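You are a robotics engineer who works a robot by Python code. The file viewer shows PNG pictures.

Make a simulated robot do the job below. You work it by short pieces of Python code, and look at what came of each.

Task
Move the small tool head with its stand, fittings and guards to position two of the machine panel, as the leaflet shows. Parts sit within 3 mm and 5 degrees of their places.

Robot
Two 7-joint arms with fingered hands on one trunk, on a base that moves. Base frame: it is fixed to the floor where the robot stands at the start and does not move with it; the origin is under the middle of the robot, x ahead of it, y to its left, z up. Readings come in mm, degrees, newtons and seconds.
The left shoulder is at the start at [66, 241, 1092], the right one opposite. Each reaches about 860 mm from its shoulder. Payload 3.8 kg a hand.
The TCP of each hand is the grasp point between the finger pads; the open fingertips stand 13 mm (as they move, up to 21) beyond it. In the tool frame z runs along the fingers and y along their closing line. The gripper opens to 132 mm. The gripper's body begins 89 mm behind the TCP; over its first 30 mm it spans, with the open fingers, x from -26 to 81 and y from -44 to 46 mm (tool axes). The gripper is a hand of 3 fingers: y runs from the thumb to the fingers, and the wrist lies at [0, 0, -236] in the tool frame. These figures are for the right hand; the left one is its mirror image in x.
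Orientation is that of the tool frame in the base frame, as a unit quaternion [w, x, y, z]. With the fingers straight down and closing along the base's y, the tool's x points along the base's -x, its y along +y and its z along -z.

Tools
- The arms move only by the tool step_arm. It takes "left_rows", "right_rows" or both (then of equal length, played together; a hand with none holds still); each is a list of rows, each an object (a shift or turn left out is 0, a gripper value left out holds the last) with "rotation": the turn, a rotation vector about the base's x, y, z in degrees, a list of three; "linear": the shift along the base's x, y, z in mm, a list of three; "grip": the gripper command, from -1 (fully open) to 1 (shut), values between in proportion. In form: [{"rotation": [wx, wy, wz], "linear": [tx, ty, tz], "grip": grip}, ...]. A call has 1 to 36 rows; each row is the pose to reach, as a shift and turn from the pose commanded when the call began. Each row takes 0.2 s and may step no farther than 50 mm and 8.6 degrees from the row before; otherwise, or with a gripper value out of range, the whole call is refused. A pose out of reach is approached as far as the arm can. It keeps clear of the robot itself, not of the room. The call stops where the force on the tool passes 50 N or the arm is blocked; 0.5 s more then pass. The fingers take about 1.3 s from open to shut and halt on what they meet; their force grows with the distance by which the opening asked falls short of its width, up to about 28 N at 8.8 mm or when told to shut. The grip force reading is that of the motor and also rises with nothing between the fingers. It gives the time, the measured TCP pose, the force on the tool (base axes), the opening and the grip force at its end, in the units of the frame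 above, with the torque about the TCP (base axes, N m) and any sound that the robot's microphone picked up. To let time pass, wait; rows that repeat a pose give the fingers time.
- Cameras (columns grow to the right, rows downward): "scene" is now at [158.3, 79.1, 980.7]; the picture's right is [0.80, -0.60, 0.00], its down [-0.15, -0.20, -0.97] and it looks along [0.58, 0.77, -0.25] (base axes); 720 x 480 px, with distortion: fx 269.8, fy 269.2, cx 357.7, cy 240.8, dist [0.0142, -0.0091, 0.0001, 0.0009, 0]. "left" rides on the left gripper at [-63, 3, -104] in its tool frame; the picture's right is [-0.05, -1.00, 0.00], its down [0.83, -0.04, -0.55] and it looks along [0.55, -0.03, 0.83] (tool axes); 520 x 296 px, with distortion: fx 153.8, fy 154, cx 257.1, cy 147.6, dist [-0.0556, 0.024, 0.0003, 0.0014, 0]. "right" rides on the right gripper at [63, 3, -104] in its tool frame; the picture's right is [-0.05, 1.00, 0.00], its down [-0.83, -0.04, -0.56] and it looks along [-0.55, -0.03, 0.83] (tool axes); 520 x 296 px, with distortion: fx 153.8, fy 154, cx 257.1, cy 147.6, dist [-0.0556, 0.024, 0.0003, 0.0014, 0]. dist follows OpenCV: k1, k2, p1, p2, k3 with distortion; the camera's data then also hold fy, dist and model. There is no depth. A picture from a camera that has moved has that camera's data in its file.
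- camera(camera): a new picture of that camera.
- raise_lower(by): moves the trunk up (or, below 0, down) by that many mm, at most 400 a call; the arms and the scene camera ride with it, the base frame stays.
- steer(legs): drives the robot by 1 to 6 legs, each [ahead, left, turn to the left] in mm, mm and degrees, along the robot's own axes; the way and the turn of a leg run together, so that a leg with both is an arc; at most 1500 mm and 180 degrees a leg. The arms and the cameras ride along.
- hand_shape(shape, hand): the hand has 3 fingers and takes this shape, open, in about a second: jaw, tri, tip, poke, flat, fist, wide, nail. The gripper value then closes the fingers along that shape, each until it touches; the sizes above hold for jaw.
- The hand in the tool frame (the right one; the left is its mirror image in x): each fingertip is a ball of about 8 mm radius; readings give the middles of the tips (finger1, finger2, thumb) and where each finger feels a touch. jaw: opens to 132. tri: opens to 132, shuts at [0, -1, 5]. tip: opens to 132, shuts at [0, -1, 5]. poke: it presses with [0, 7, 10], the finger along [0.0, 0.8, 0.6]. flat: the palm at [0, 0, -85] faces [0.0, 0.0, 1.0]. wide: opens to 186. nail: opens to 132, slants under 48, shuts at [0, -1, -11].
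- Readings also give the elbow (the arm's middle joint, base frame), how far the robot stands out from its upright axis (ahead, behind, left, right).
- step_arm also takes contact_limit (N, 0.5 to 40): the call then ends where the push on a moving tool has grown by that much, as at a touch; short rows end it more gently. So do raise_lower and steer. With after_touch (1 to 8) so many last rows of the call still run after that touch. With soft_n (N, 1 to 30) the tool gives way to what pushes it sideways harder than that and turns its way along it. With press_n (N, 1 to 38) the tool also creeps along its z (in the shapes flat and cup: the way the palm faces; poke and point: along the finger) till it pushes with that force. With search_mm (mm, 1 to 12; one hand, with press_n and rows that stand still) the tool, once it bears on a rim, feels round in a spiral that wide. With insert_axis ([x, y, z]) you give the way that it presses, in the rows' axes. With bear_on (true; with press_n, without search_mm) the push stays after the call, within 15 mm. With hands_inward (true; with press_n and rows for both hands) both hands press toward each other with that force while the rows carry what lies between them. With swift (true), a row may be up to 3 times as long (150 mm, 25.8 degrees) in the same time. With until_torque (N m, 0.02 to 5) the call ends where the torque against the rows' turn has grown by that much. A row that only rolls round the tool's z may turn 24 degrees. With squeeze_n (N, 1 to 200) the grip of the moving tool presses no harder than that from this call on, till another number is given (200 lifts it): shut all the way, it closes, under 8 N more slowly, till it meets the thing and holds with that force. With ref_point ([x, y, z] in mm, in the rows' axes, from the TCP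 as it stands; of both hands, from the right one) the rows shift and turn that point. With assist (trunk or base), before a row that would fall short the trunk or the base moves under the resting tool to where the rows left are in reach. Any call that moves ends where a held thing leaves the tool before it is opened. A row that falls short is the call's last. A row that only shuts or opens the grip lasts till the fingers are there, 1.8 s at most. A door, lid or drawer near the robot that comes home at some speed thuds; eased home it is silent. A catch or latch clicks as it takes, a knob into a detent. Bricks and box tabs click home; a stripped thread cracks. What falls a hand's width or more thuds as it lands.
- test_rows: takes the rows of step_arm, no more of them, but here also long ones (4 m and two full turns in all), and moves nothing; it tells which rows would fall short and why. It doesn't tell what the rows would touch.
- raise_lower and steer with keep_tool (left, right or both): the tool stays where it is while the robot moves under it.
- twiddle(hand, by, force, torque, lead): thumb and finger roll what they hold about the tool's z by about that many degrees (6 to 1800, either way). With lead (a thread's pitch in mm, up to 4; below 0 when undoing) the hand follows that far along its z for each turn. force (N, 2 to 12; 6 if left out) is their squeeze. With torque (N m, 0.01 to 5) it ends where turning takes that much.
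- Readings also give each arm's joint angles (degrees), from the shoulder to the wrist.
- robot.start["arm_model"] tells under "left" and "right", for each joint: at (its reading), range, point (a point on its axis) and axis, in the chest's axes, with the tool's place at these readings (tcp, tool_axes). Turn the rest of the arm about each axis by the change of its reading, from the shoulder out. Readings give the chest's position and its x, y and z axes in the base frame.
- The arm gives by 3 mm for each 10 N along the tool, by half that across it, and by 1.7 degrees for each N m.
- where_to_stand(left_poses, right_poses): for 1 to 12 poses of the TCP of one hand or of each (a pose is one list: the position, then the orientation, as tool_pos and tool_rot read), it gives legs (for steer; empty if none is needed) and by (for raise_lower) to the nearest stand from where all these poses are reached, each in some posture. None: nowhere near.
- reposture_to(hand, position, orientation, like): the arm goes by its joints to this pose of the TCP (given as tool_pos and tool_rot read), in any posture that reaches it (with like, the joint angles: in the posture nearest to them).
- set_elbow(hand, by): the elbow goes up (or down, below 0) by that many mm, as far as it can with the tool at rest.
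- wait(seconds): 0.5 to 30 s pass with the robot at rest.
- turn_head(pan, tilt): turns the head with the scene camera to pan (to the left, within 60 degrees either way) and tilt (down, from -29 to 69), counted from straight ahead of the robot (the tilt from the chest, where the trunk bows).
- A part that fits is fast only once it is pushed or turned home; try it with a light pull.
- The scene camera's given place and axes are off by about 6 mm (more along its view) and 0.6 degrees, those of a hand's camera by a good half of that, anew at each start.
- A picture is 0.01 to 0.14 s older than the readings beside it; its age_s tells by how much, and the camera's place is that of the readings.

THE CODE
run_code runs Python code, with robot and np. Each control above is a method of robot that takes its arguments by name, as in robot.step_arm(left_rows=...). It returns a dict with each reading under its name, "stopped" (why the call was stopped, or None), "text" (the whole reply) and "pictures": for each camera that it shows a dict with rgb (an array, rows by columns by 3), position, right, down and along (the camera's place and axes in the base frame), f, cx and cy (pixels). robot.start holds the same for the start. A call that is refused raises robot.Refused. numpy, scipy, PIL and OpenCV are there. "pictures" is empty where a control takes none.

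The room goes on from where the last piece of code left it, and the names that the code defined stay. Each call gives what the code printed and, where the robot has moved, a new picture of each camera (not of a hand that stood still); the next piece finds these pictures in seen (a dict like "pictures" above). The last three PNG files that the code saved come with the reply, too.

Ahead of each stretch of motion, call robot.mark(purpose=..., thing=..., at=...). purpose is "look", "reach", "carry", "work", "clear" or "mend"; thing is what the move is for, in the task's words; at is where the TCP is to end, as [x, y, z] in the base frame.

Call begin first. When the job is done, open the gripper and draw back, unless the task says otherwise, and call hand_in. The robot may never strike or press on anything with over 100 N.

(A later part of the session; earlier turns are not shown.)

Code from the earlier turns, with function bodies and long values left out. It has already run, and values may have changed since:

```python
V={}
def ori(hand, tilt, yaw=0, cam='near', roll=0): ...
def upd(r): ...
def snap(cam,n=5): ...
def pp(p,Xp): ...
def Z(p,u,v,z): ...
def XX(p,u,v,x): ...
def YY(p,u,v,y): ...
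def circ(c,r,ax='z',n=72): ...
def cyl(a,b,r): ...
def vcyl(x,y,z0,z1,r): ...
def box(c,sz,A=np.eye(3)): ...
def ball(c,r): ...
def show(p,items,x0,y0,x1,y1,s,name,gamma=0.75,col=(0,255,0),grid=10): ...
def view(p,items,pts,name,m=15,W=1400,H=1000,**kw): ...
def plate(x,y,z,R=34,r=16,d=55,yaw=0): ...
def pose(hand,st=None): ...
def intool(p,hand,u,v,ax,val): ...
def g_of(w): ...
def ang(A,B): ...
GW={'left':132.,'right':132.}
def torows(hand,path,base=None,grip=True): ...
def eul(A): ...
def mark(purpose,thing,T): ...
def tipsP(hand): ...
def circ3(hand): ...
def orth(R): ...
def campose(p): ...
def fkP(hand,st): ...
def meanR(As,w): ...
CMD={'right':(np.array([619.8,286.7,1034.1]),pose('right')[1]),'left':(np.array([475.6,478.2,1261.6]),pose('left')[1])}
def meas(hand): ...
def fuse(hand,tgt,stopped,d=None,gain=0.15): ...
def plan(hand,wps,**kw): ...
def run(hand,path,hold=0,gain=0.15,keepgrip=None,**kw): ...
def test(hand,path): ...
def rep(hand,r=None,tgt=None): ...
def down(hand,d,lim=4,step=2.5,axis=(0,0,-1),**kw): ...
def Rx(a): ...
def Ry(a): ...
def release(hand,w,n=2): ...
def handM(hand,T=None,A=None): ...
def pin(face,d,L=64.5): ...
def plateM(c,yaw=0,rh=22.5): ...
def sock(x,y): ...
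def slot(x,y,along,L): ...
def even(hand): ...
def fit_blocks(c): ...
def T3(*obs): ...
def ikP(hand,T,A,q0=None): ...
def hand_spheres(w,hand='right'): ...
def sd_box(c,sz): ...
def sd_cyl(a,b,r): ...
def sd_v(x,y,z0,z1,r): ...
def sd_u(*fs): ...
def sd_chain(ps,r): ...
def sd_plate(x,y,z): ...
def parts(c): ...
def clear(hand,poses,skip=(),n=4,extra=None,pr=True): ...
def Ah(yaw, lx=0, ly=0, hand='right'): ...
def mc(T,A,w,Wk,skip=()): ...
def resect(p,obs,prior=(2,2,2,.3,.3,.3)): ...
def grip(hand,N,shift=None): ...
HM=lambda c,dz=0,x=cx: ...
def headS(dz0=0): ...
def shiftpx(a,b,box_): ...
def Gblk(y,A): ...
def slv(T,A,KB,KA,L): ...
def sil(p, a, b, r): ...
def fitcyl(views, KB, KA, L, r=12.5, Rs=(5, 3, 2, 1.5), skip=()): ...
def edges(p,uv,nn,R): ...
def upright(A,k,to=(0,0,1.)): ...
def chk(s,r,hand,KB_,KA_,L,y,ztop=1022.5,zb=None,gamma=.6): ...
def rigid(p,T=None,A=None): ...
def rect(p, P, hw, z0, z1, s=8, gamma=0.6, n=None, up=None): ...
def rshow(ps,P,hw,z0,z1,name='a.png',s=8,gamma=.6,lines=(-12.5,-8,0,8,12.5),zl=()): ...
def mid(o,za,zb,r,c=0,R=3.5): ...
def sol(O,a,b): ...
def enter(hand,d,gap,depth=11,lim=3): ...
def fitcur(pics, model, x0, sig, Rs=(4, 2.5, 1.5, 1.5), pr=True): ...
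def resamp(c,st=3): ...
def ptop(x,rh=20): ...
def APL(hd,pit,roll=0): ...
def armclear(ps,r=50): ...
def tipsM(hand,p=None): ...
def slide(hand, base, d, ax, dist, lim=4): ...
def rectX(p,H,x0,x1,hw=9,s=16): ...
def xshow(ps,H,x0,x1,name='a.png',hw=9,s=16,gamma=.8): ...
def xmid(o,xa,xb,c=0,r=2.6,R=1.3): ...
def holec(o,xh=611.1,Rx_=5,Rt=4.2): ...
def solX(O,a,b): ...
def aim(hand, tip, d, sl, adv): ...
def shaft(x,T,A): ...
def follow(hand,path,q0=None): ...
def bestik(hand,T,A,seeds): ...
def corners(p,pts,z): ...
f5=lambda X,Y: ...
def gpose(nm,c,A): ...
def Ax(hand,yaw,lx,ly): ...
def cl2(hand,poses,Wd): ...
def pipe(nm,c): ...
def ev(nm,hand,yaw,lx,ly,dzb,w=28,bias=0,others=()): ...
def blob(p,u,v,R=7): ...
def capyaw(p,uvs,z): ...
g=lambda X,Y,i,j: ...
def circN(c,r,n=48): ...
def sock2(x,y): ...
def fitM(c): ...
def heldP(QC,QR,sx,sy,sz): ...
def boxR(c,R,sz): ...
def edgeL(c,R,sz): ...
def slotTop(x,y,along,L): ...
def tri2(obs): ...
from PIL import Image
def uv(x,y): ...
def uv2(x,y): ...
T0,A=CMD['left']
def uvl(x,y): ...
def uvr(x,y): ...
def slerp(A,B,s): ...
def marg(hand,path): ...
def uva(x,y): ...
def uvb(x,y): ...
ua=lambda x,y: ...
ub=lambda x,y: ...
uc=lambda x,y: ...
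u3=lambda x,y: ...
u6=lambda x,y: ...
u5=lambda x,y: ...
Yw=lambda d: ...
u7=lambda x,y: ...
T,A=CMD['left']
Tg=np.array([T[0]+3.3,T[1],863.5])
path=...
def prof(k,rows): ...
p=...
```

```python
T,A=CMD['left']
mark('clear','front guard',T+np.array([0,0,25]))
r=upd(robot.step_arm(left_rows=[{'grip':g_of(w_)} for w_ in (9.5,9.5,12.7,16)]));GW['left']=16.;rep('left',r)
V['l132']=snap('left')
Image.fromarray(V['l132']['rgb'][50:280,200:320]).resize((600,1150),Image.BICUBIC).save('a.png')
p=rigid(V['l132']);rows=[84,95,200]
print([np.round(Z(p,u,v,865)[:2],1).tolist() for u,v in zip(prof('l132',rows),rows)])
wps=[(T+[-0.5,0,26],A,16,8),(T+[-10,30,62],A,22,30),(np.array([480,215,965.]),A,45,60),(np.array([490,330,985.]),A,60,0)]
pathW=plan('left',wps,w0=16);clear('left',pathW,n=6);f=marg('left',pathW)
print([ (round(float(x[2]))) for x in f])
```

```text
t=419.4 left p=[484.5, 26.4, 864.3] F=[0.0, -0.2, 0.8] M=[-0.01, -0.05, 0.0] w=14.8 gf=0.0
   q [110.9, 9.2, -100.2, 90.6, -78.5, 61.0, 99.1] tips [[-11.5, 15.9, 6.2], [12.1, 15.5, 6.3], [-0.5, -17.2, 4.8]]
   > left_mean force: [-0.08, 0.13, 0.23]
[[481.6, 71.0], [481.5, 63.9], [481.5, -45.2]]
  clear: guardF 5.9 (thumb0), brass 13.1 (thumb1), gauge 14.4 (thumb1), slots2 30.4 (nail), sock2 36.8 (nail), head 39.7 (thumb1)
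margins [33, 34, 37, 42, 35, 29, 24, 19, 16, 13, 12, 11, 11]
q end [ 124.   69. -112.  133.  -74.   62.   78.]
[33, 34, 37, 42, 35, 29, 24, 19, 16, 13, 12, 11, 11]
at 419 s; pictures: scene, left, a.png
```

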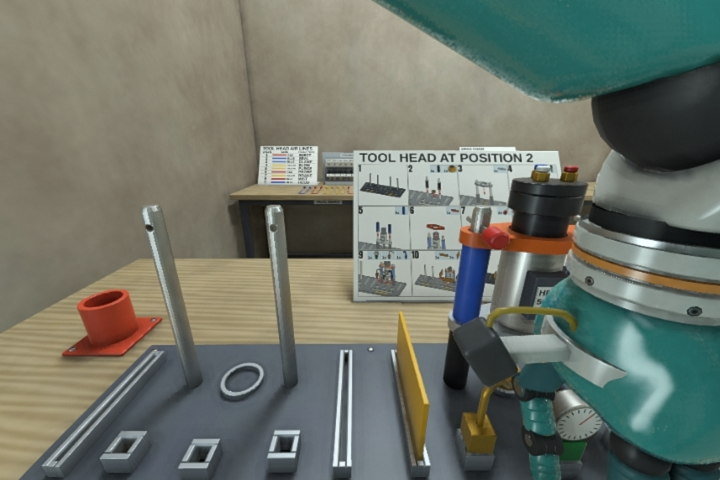

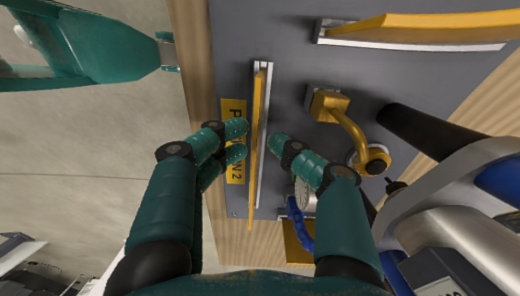

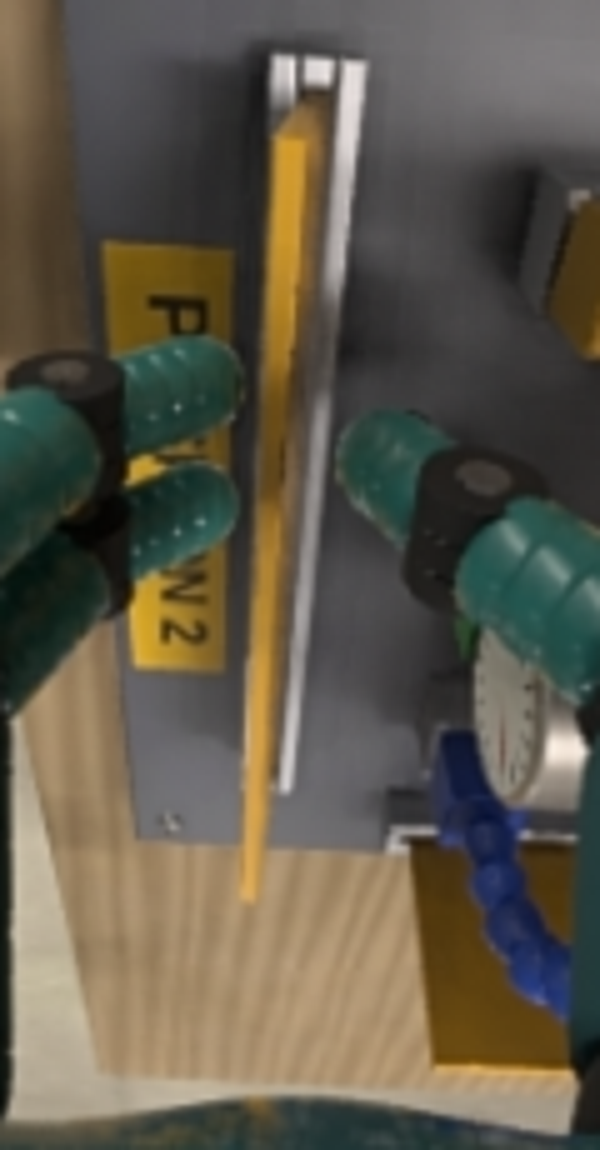

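```python
T,A=CMD['left']
Tg=T+np.array([1.1,0,0])
mark('mend','front guard',Tg)
path=[(Tg,A,w_) for w_ in (12.5,9.0,5.6,5.6,5.6)]
r=run('left',path,gain=0)
V['l133']=snap('left')
Image.fromarray(V['l133']['rgb'][50:280,200:320]).resize((600,1150),Image.BICUBIC).save('a.png')
Image.fromarray(V['l133']['rgb'][56:86,248:280]).resize((960,900),Image.BICUBIC).save('b.png')
def leanF(k):
    p=rigid(V[k]);rows=[84,95,200]
    im=V[k]['rgb'].astype(float).mean(2);row=im[63,246:280]
    i=np.where(row>150)[0];e0=i[0]-1+(130-row[i[0]-1])/(row[i[0]]-row[i[0]-1]);e1=i[-1]+(row[i[-1]]-155)/(row[i[-1]]-row[i[-1]+1])
    sl=Z(p,246+(e0+e1)/2,63,829)[0]
    print(k,'slot',round(sl,2),'top-slot',[round(Z(p,u,v,865)[0]-sl,2) for u,v in zip(prof(k,rows),rows)])
for k in ('l131','l132','l133'): leanF(k)
```

```text
t=421.3 left p=[485.8, 26.2, 864.2] F=[0.3, 0.9, 1.1] M=[-0.04, 0.02, 0.03] w=6.4 gf=6.0
   q [110.8, 9.2, -100.2, 90.3, -78.4, 61.1, 98.8] tips [[-12.5, 8.7, 3.1], [11.5, 9.5, 3.9], [-0.1, -8.1, 1.9]]
   > left_mean force: [-0.03, 0.15, 0.33]
   > left_touch: [[-11.5, 1.9, 5.1], [11.1, 1.6, 3.9], [0.0, -2.2, 2.7]]
   meas [484.899  26.521 864.346] dev [-0.415 -0.039  0.817] rot [-0.146  0.113 -0.03 ] cmd [485.314  26.56  863.529]
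l131 slot 486.07 top-slot [np.float64(-1.42), np.float64(-1.52), np.float64(-1.84)]
l132 slot 486.19 top-slot [np.float64(-3.49), np.float64(-3.54), np.float64(-3.61)]
l133 slot 484.76 top-slot [np.float64(-0.22), np.float64(-0.29), np.float64(-0.78)]
at 421 s; pictures: scene, left, a.png, b.png
```

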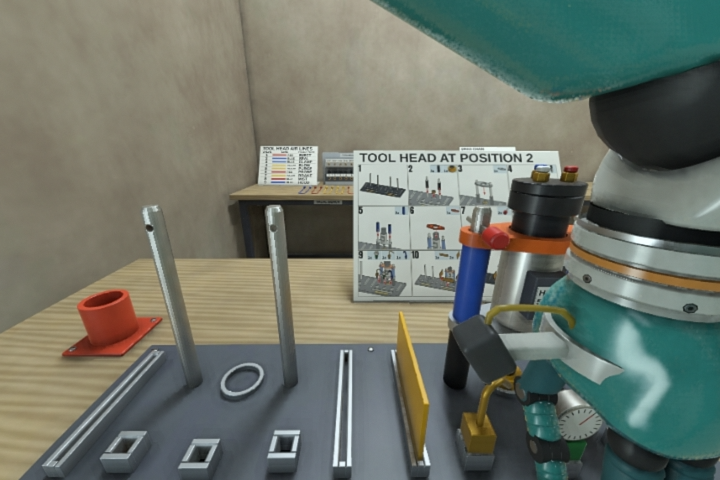

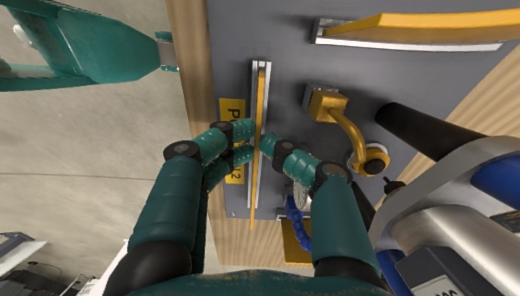

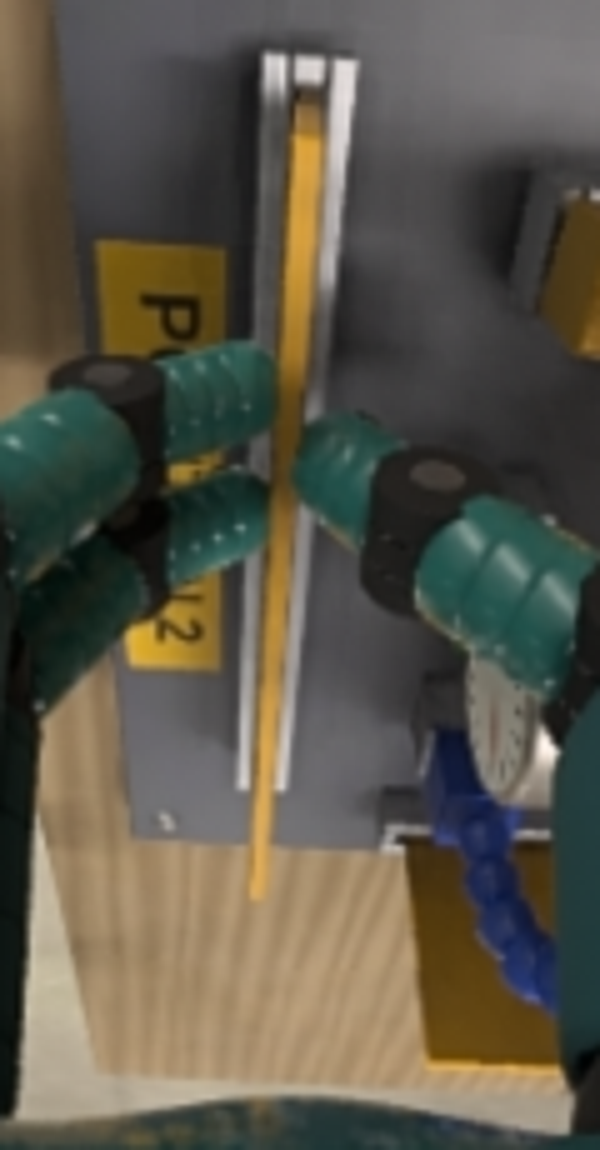

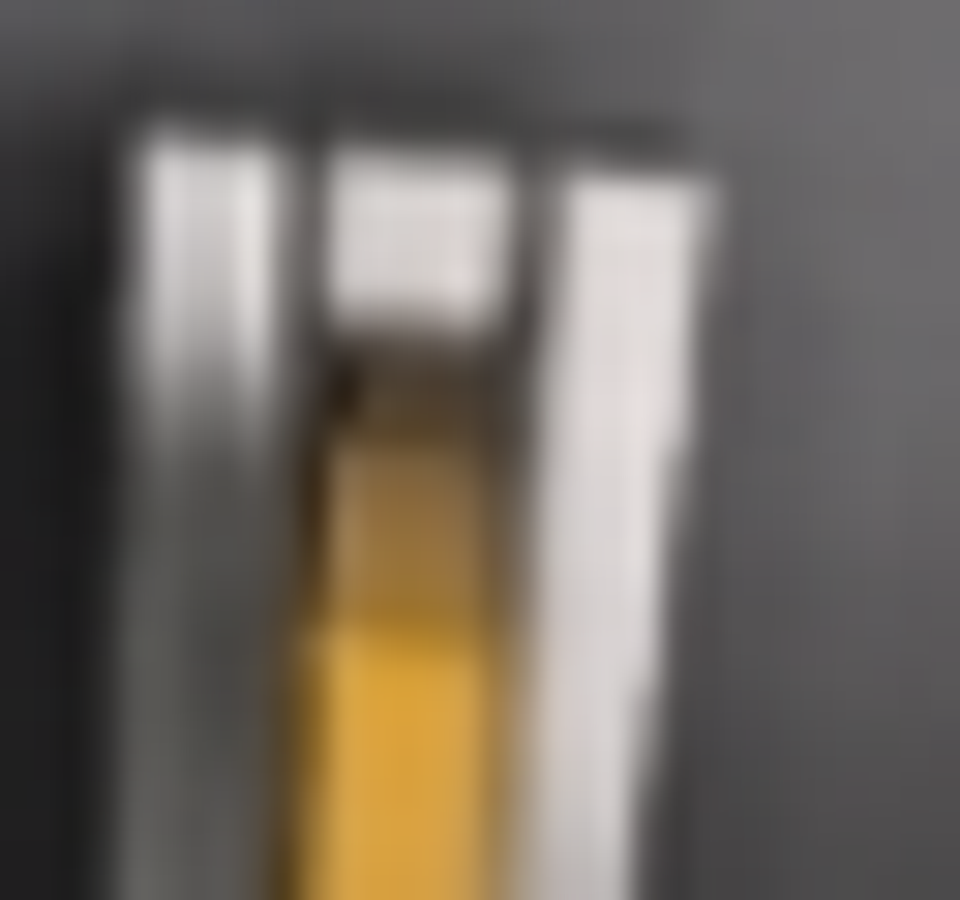

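```python
T,A=CMD['left']
mark('clear','front guard',T+np.array([0,0,25]))
r=upd(robot.step_arm(left_rows=[{'grip':g_of(w_)} for w_ in (8.8,8.8,8.8,8.8,12.2,16)]));GW['left']=16.;rep('left',r)
V['l134']=snap('left');leanF('l134')
Image.fromarray(V['l134']['rgb'][50:280,200:320]).resize((600,1150),Image.BICUBIC).save('a.png')
```

```text
t=423.2 left p=[485.9, 26.1, 863.9] F=[0.2, 0.5, -0.1] M=[0.02, -0.01, -0.02] w=15.1 gf=0.1
   q [110.8, 9.2, -100.2, 90.3, -78.5, 61.0, 98.8] tips [[-12.0, 15.5, 5.2], [12.3, 15.2, 5.7], [0.1, -16.6, 3.6]]
   > left_mean force: [0.15, 0.01, 0.48]
l134 slot 484.57 top-slot [np.float64(0.22), np.float64(0.33), np.float64(-0.31)]
at 423 s; pictures: scene, left, a.png
```

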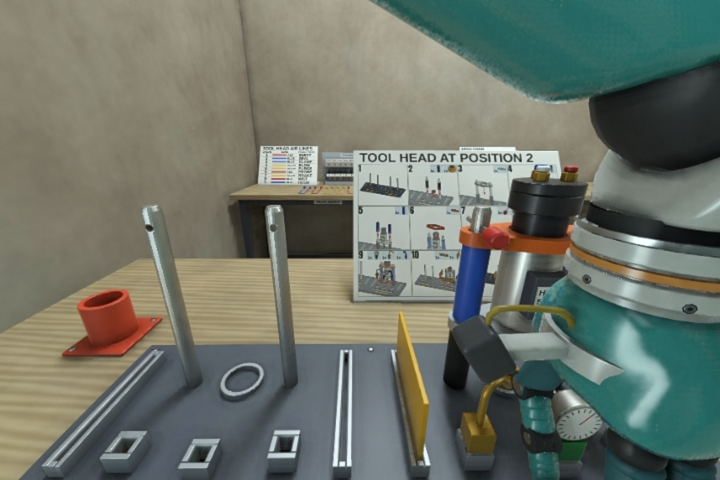

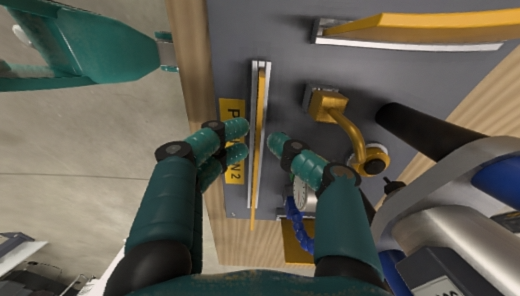

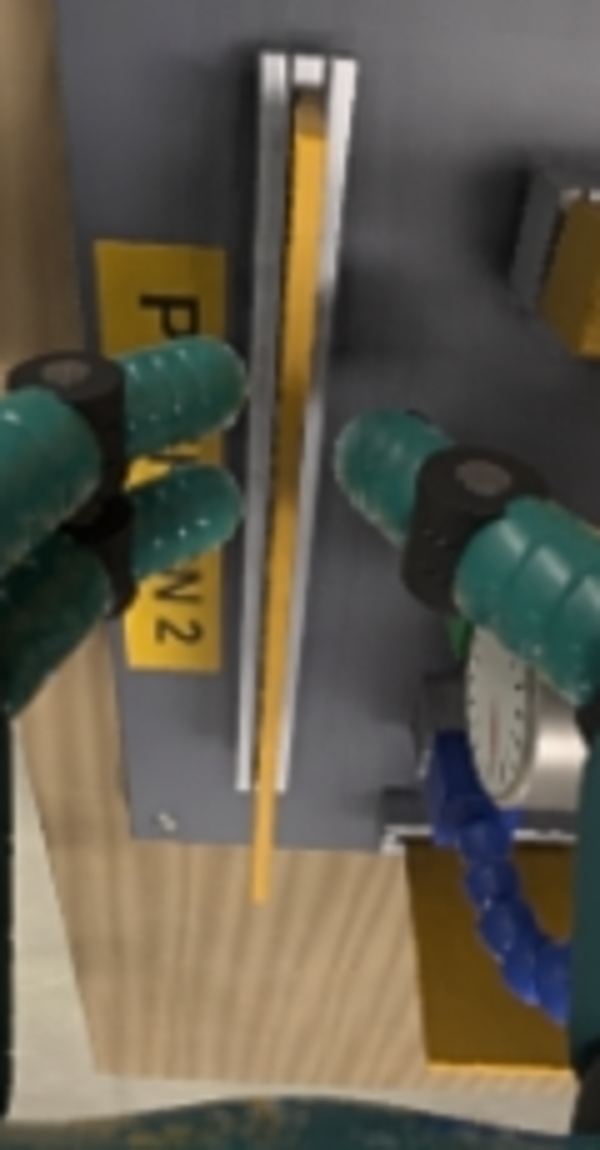

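```python
T,A=CMD['left']
TE=np.array([490,330,985.])
wps=[(T+[0,0,27],A,16,7),(T+[-10,30,64],A,22,30),(np.array([480,215,965.]),A,45,60),(TE,A,70,0)]
pathW=plan('left',wps,w0=16);clear('left',pathW,n=4)
mark('clear','front guard',TE)
r=run('left',pathW)
V['l135']=snap('left',8);V['s135']=snap('scene',10);V['r135']=snap('right',8)
Image.fromarray(V['s135']['rgb'][140:480,330:720]).resize((1365,1190),Image.LANCZOS).save('a.png')
Image.fromarray(V['r135']['rgb'][0:296,260:520]).resize((1040,1184),Image.BICUBIC).save('b.png')
Image.fromarray(V['l135']['rgb']).resize((1560,888),Image.BICUBIC).save('c.png')
```

```text
clear: guardF 5.1 (finger0), brass 12.4 (thumb1), gauge 14.0 (thumb0), slots2 30.5 (nail)
t=426.3 left p=[489.7, 330.9, 985.8] F=[-0.4, 0.8, -0.2] M=[0.0, 0.0, 0.02] w=69.1 gf=0.1
   q [116.9, 70.3, -103.8, 132.8, -76.0, 66.8, 79.1] tips [[-11.8, 42.0, 5.0], [11.9, 43.1, 5.0], [-0.2, -44.2, 4.0]]
   meas [489.229 330.19  985.412] dev [-0.771  0.19   0.412] rot [-0.163  0.11  -0.085] cmd [489.884 330.028 985.062]
at 426 s; pictures: scene, left, a.png, b.png, c.png
```

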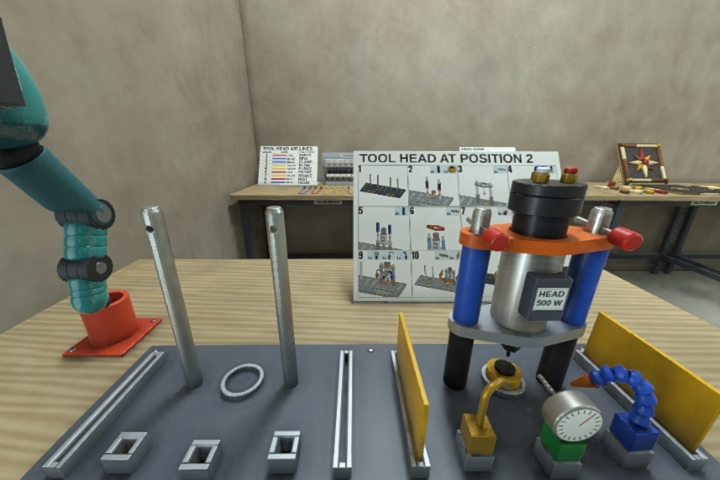

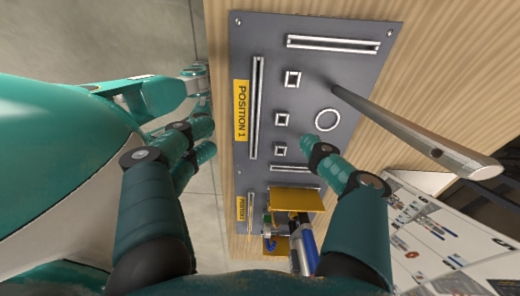

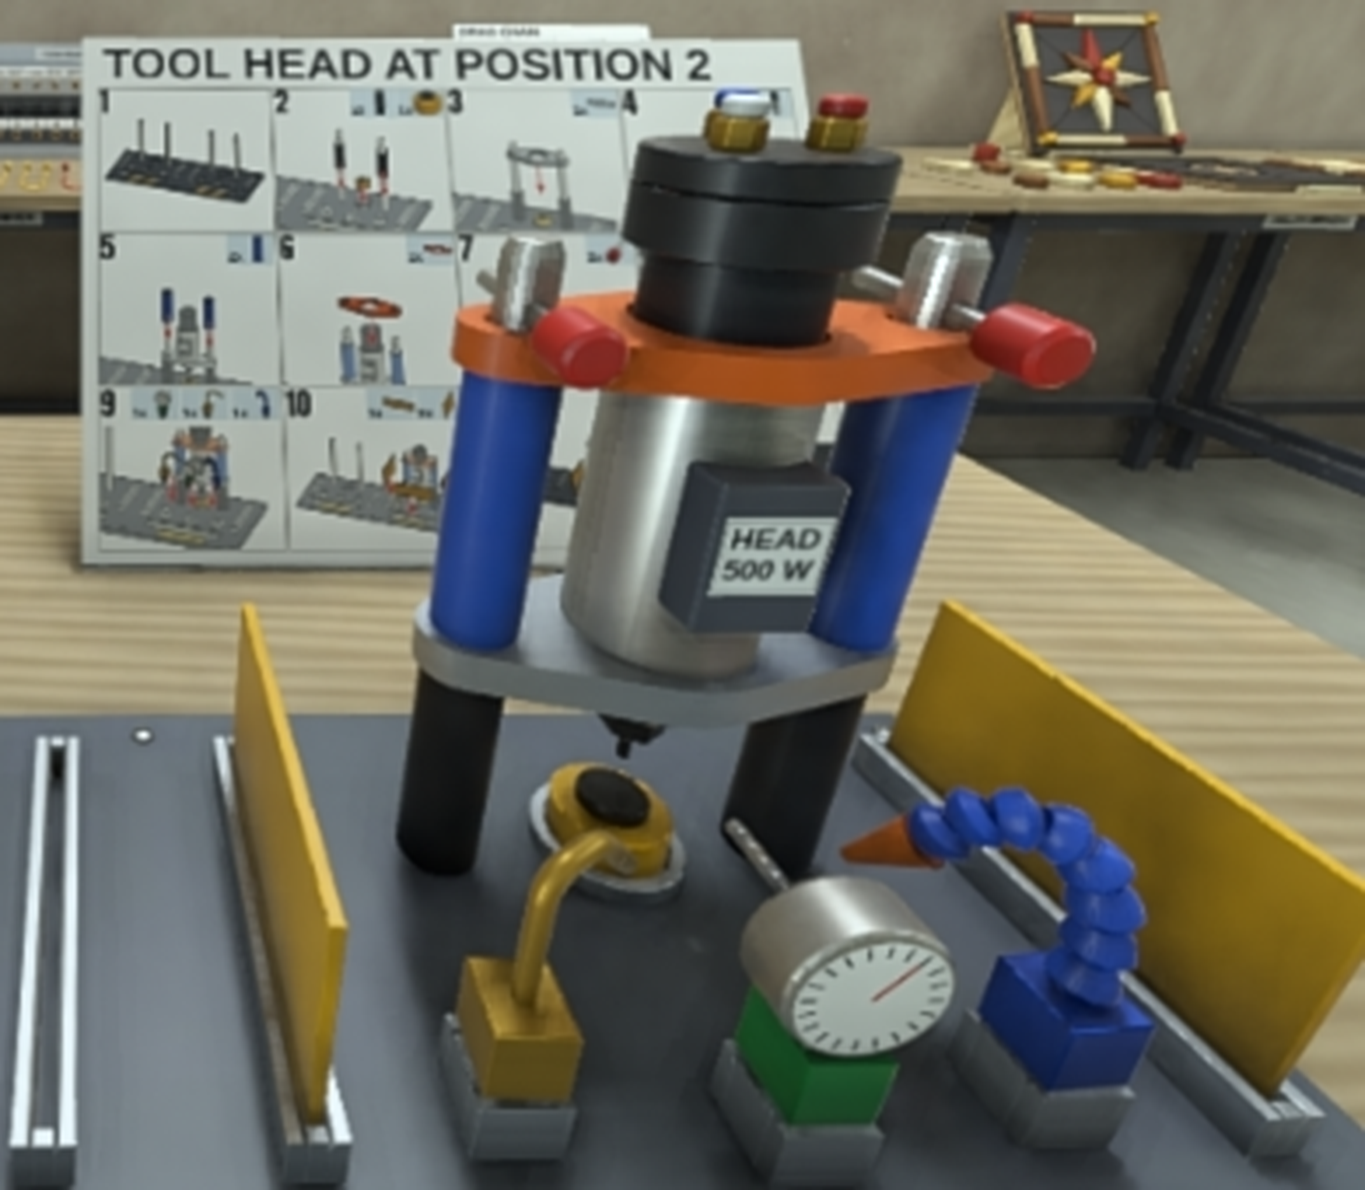

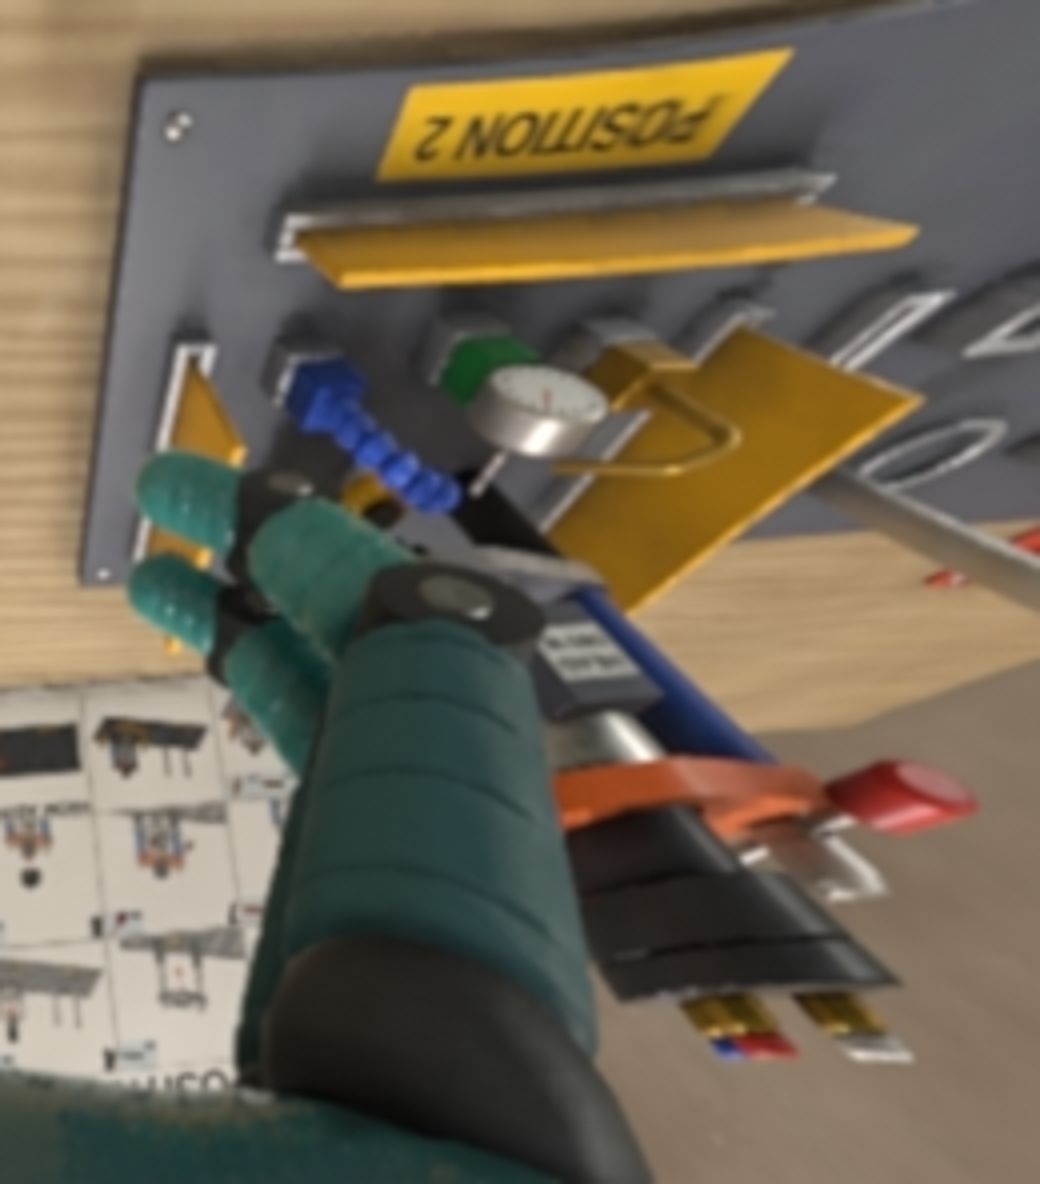

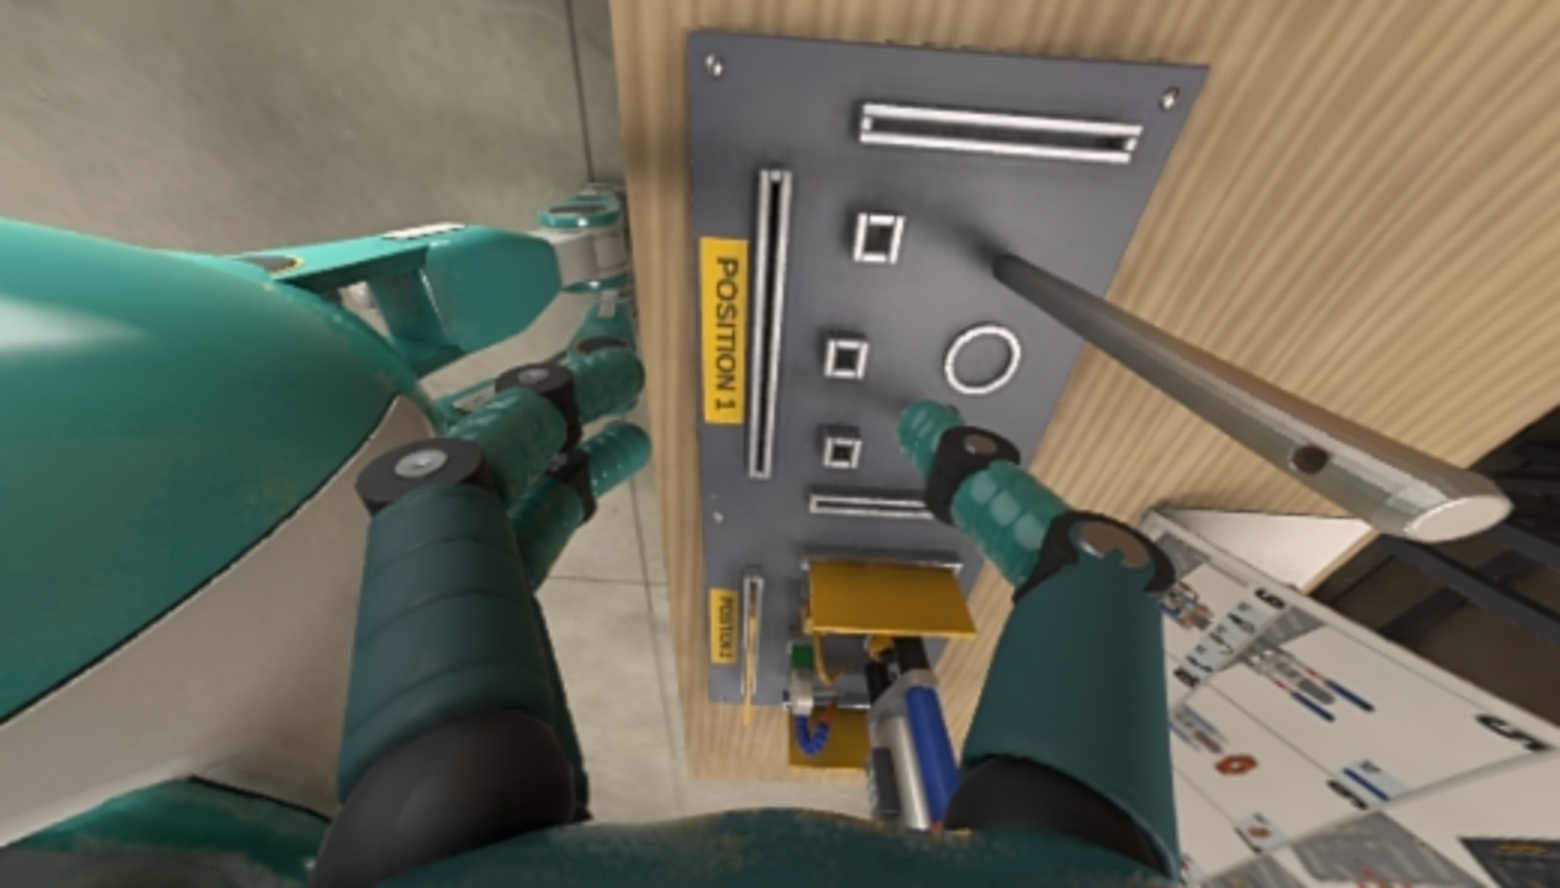

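```python
print([k for k in V if k.startswith('s')][:14])
q=rigid(V['r135'])
Image.fromarray(np.concatenate([V[k]['rgb'][10:120,310:520] for k in ('r122','r135')],0)).resize((1050,1100),Image.BICUBIC).save('b.png')
for k in ('r122','r131','r135'):
    im=V[k]['rgb'].astype(float);y=np.clip(im[55:78,355:362,0].mean(1)-170,0,None);v=55+(y*np.arange(23)).sum()/y.sum();print(k,'front guard top X',Z(q,358,v,865.3).round(1))
a=V['s114']['rgb'].astype(float);b=V['s135']['rgb'].astype(float)
import cv2
for nm,(x0,y0,x1,y1) in dict(pinL=(478,222,515,255),pinR=(603,222,646,255),cap=(505,165,592,215),head=(515,268,575,325),brass=(458,372,510,458),gauge=(538,388,606,462),hose=(570,362,660,452)).items():
    g=lambda z:cv2.GaussianBlur(z[y0:y1,x0:x1].mean(2).astype(np.float32),(0,0),.7)
    cc,M=cv2.findTransformECC(g(a),g(b),np.eye(2,3,dtype=np.float32),cv2.MOTION_TRANSLATION);print(nm,round(cc,3),M[:,2].round(2))
s=V['s135']
print('left guard top/rim Y',XX(s,*u7(338,747),527.7).round(1))
Image.fromarray(np.concatenate([V[k]['rgb'][300:480,380:440] for k in ('s129','s135')]+[V[k]['rgb'][300:480,570:720] for k in ('s117','s135')],1)).resize((1680,720),Image.BICUBIC).save('c.png')
k0=[k for k in V if k.startswith('s')]
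Image.fromarray(np.concatenate([V[k]['rgb'] for k in k0[1:3]],0)).resize((1080,1440),Image.LANCZOS).save('a.png')
```

```text
['s0', 's1', 's2', 's3', 's4', 's5', 's6', 's8', 's9', 's10', 's11', 's14', 's15', 's16']
r122 front guard top X [478.6 -86.8 865.3]
r131 front guard top X [481.3 -85.5 865.3]
r135 front guard top X [483.3 -84.6 865.3]
pinL 0.991 [ 0.29 -0.6 ]
pinR 0.939 [ 0.64 -0.35]
cap 0.996 [ 0.25 -0.59]
head 0.996 [ 0.17 -0.59]
brass 0.949 [ 0.22 -0.42]
gauge 0.994 [ 0.4  -0.64]
hose 0.955 [ 0.13 -0.6 ]
left guard top/rim Y [527.7 105.  891.7]
at 426 s; pictures: b.png, c.png, a.png
```

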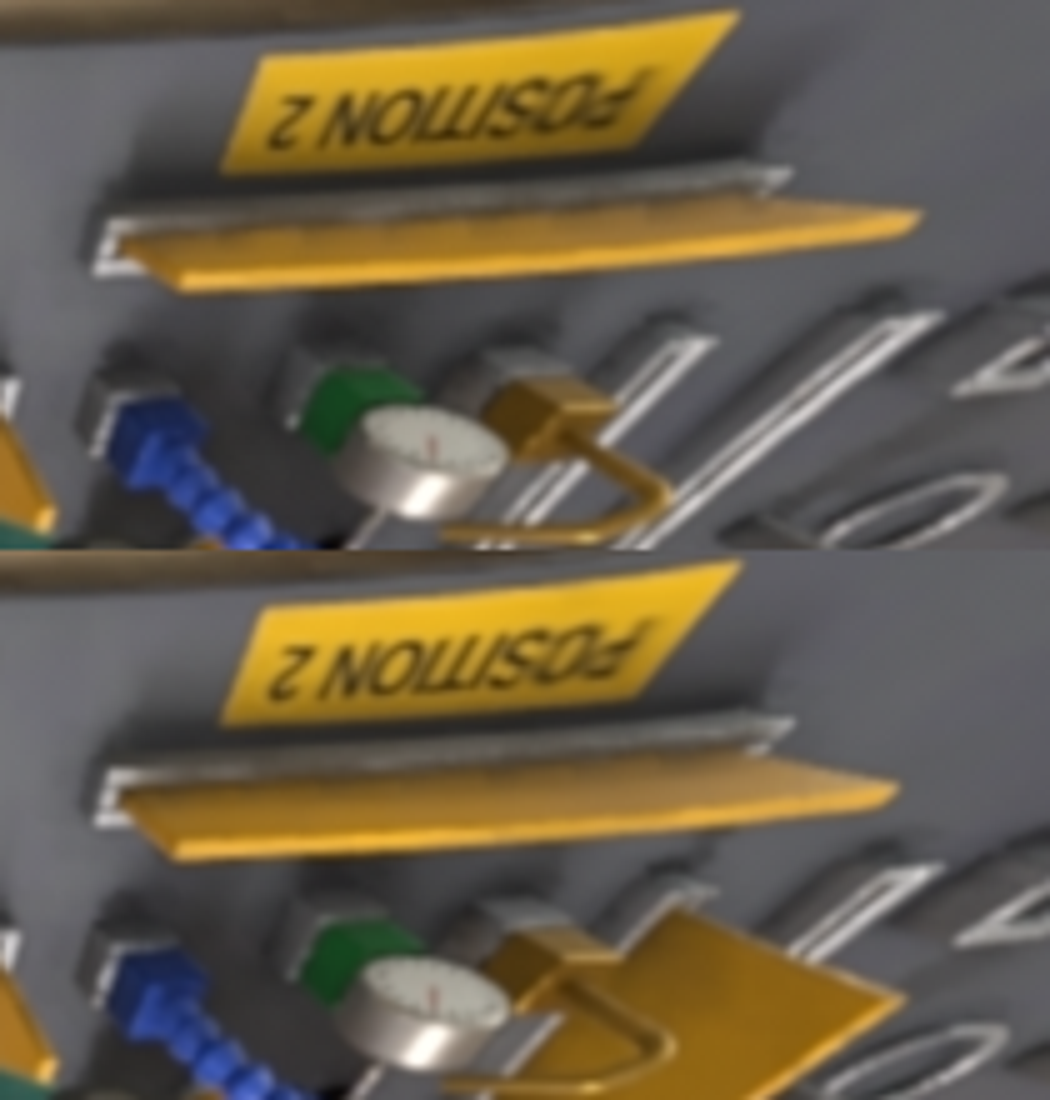

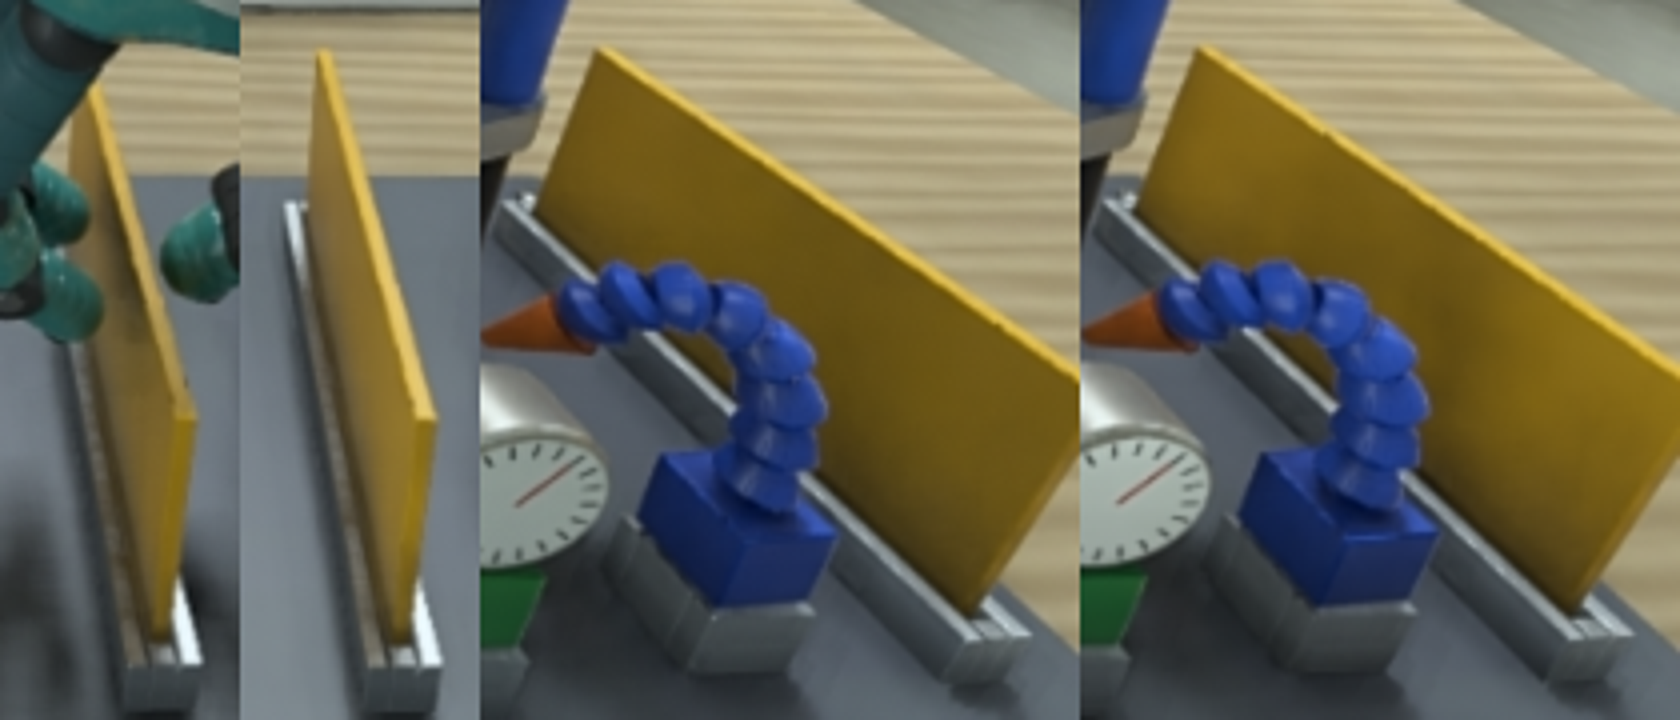

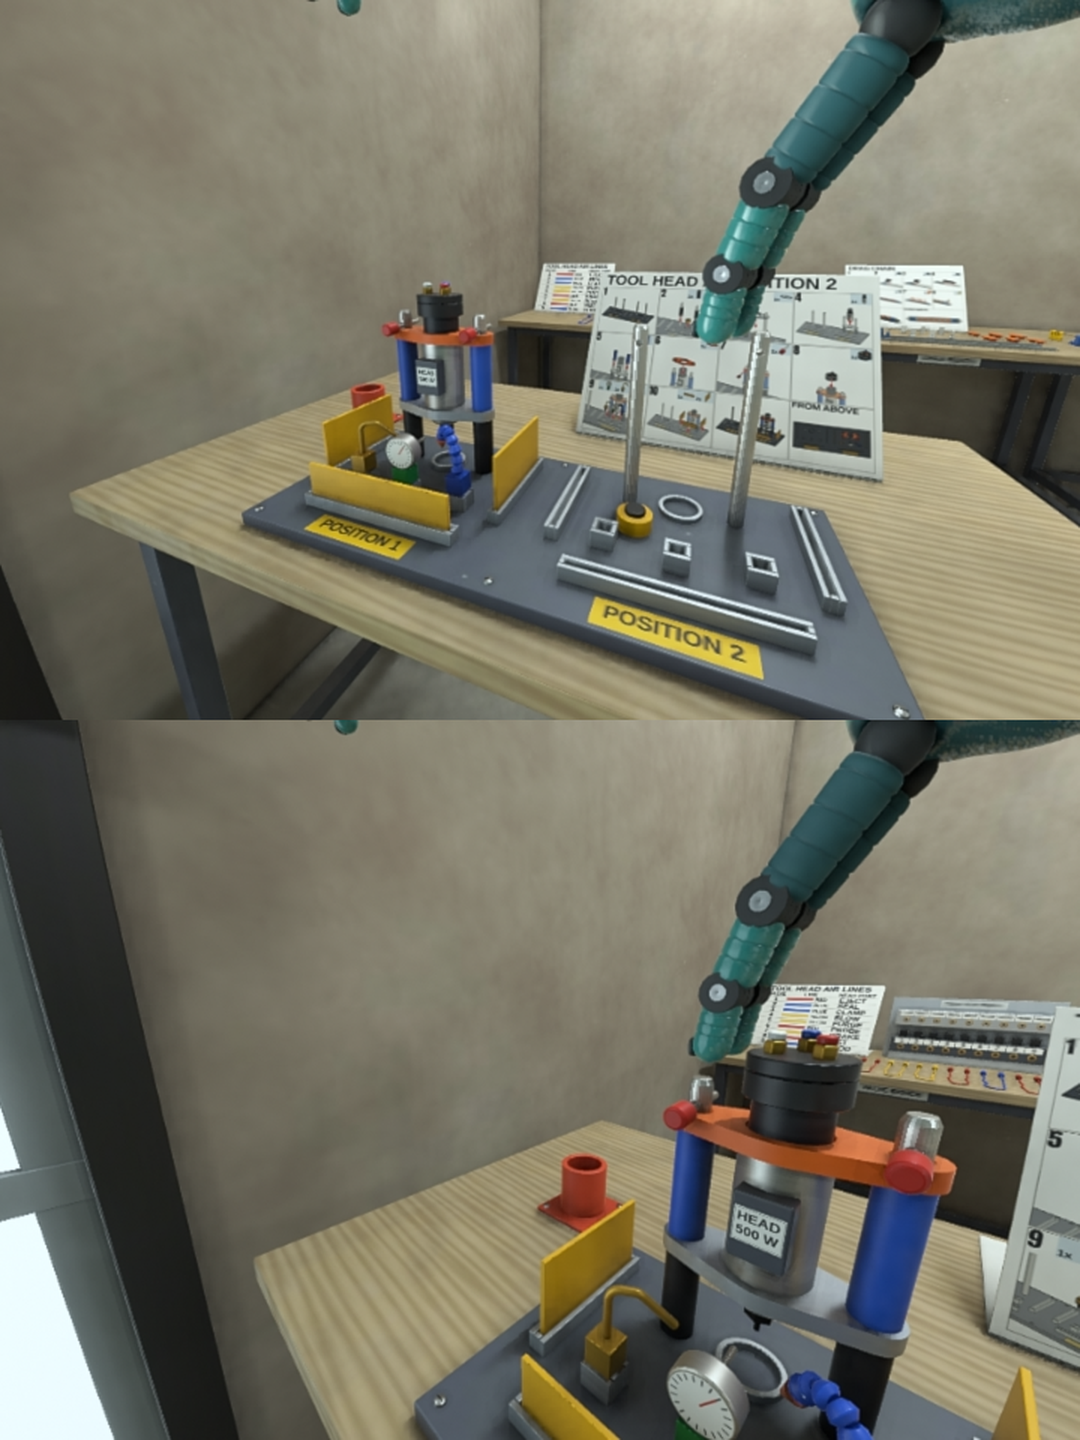

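Request:
hand_in()

```text
Handed in.
```

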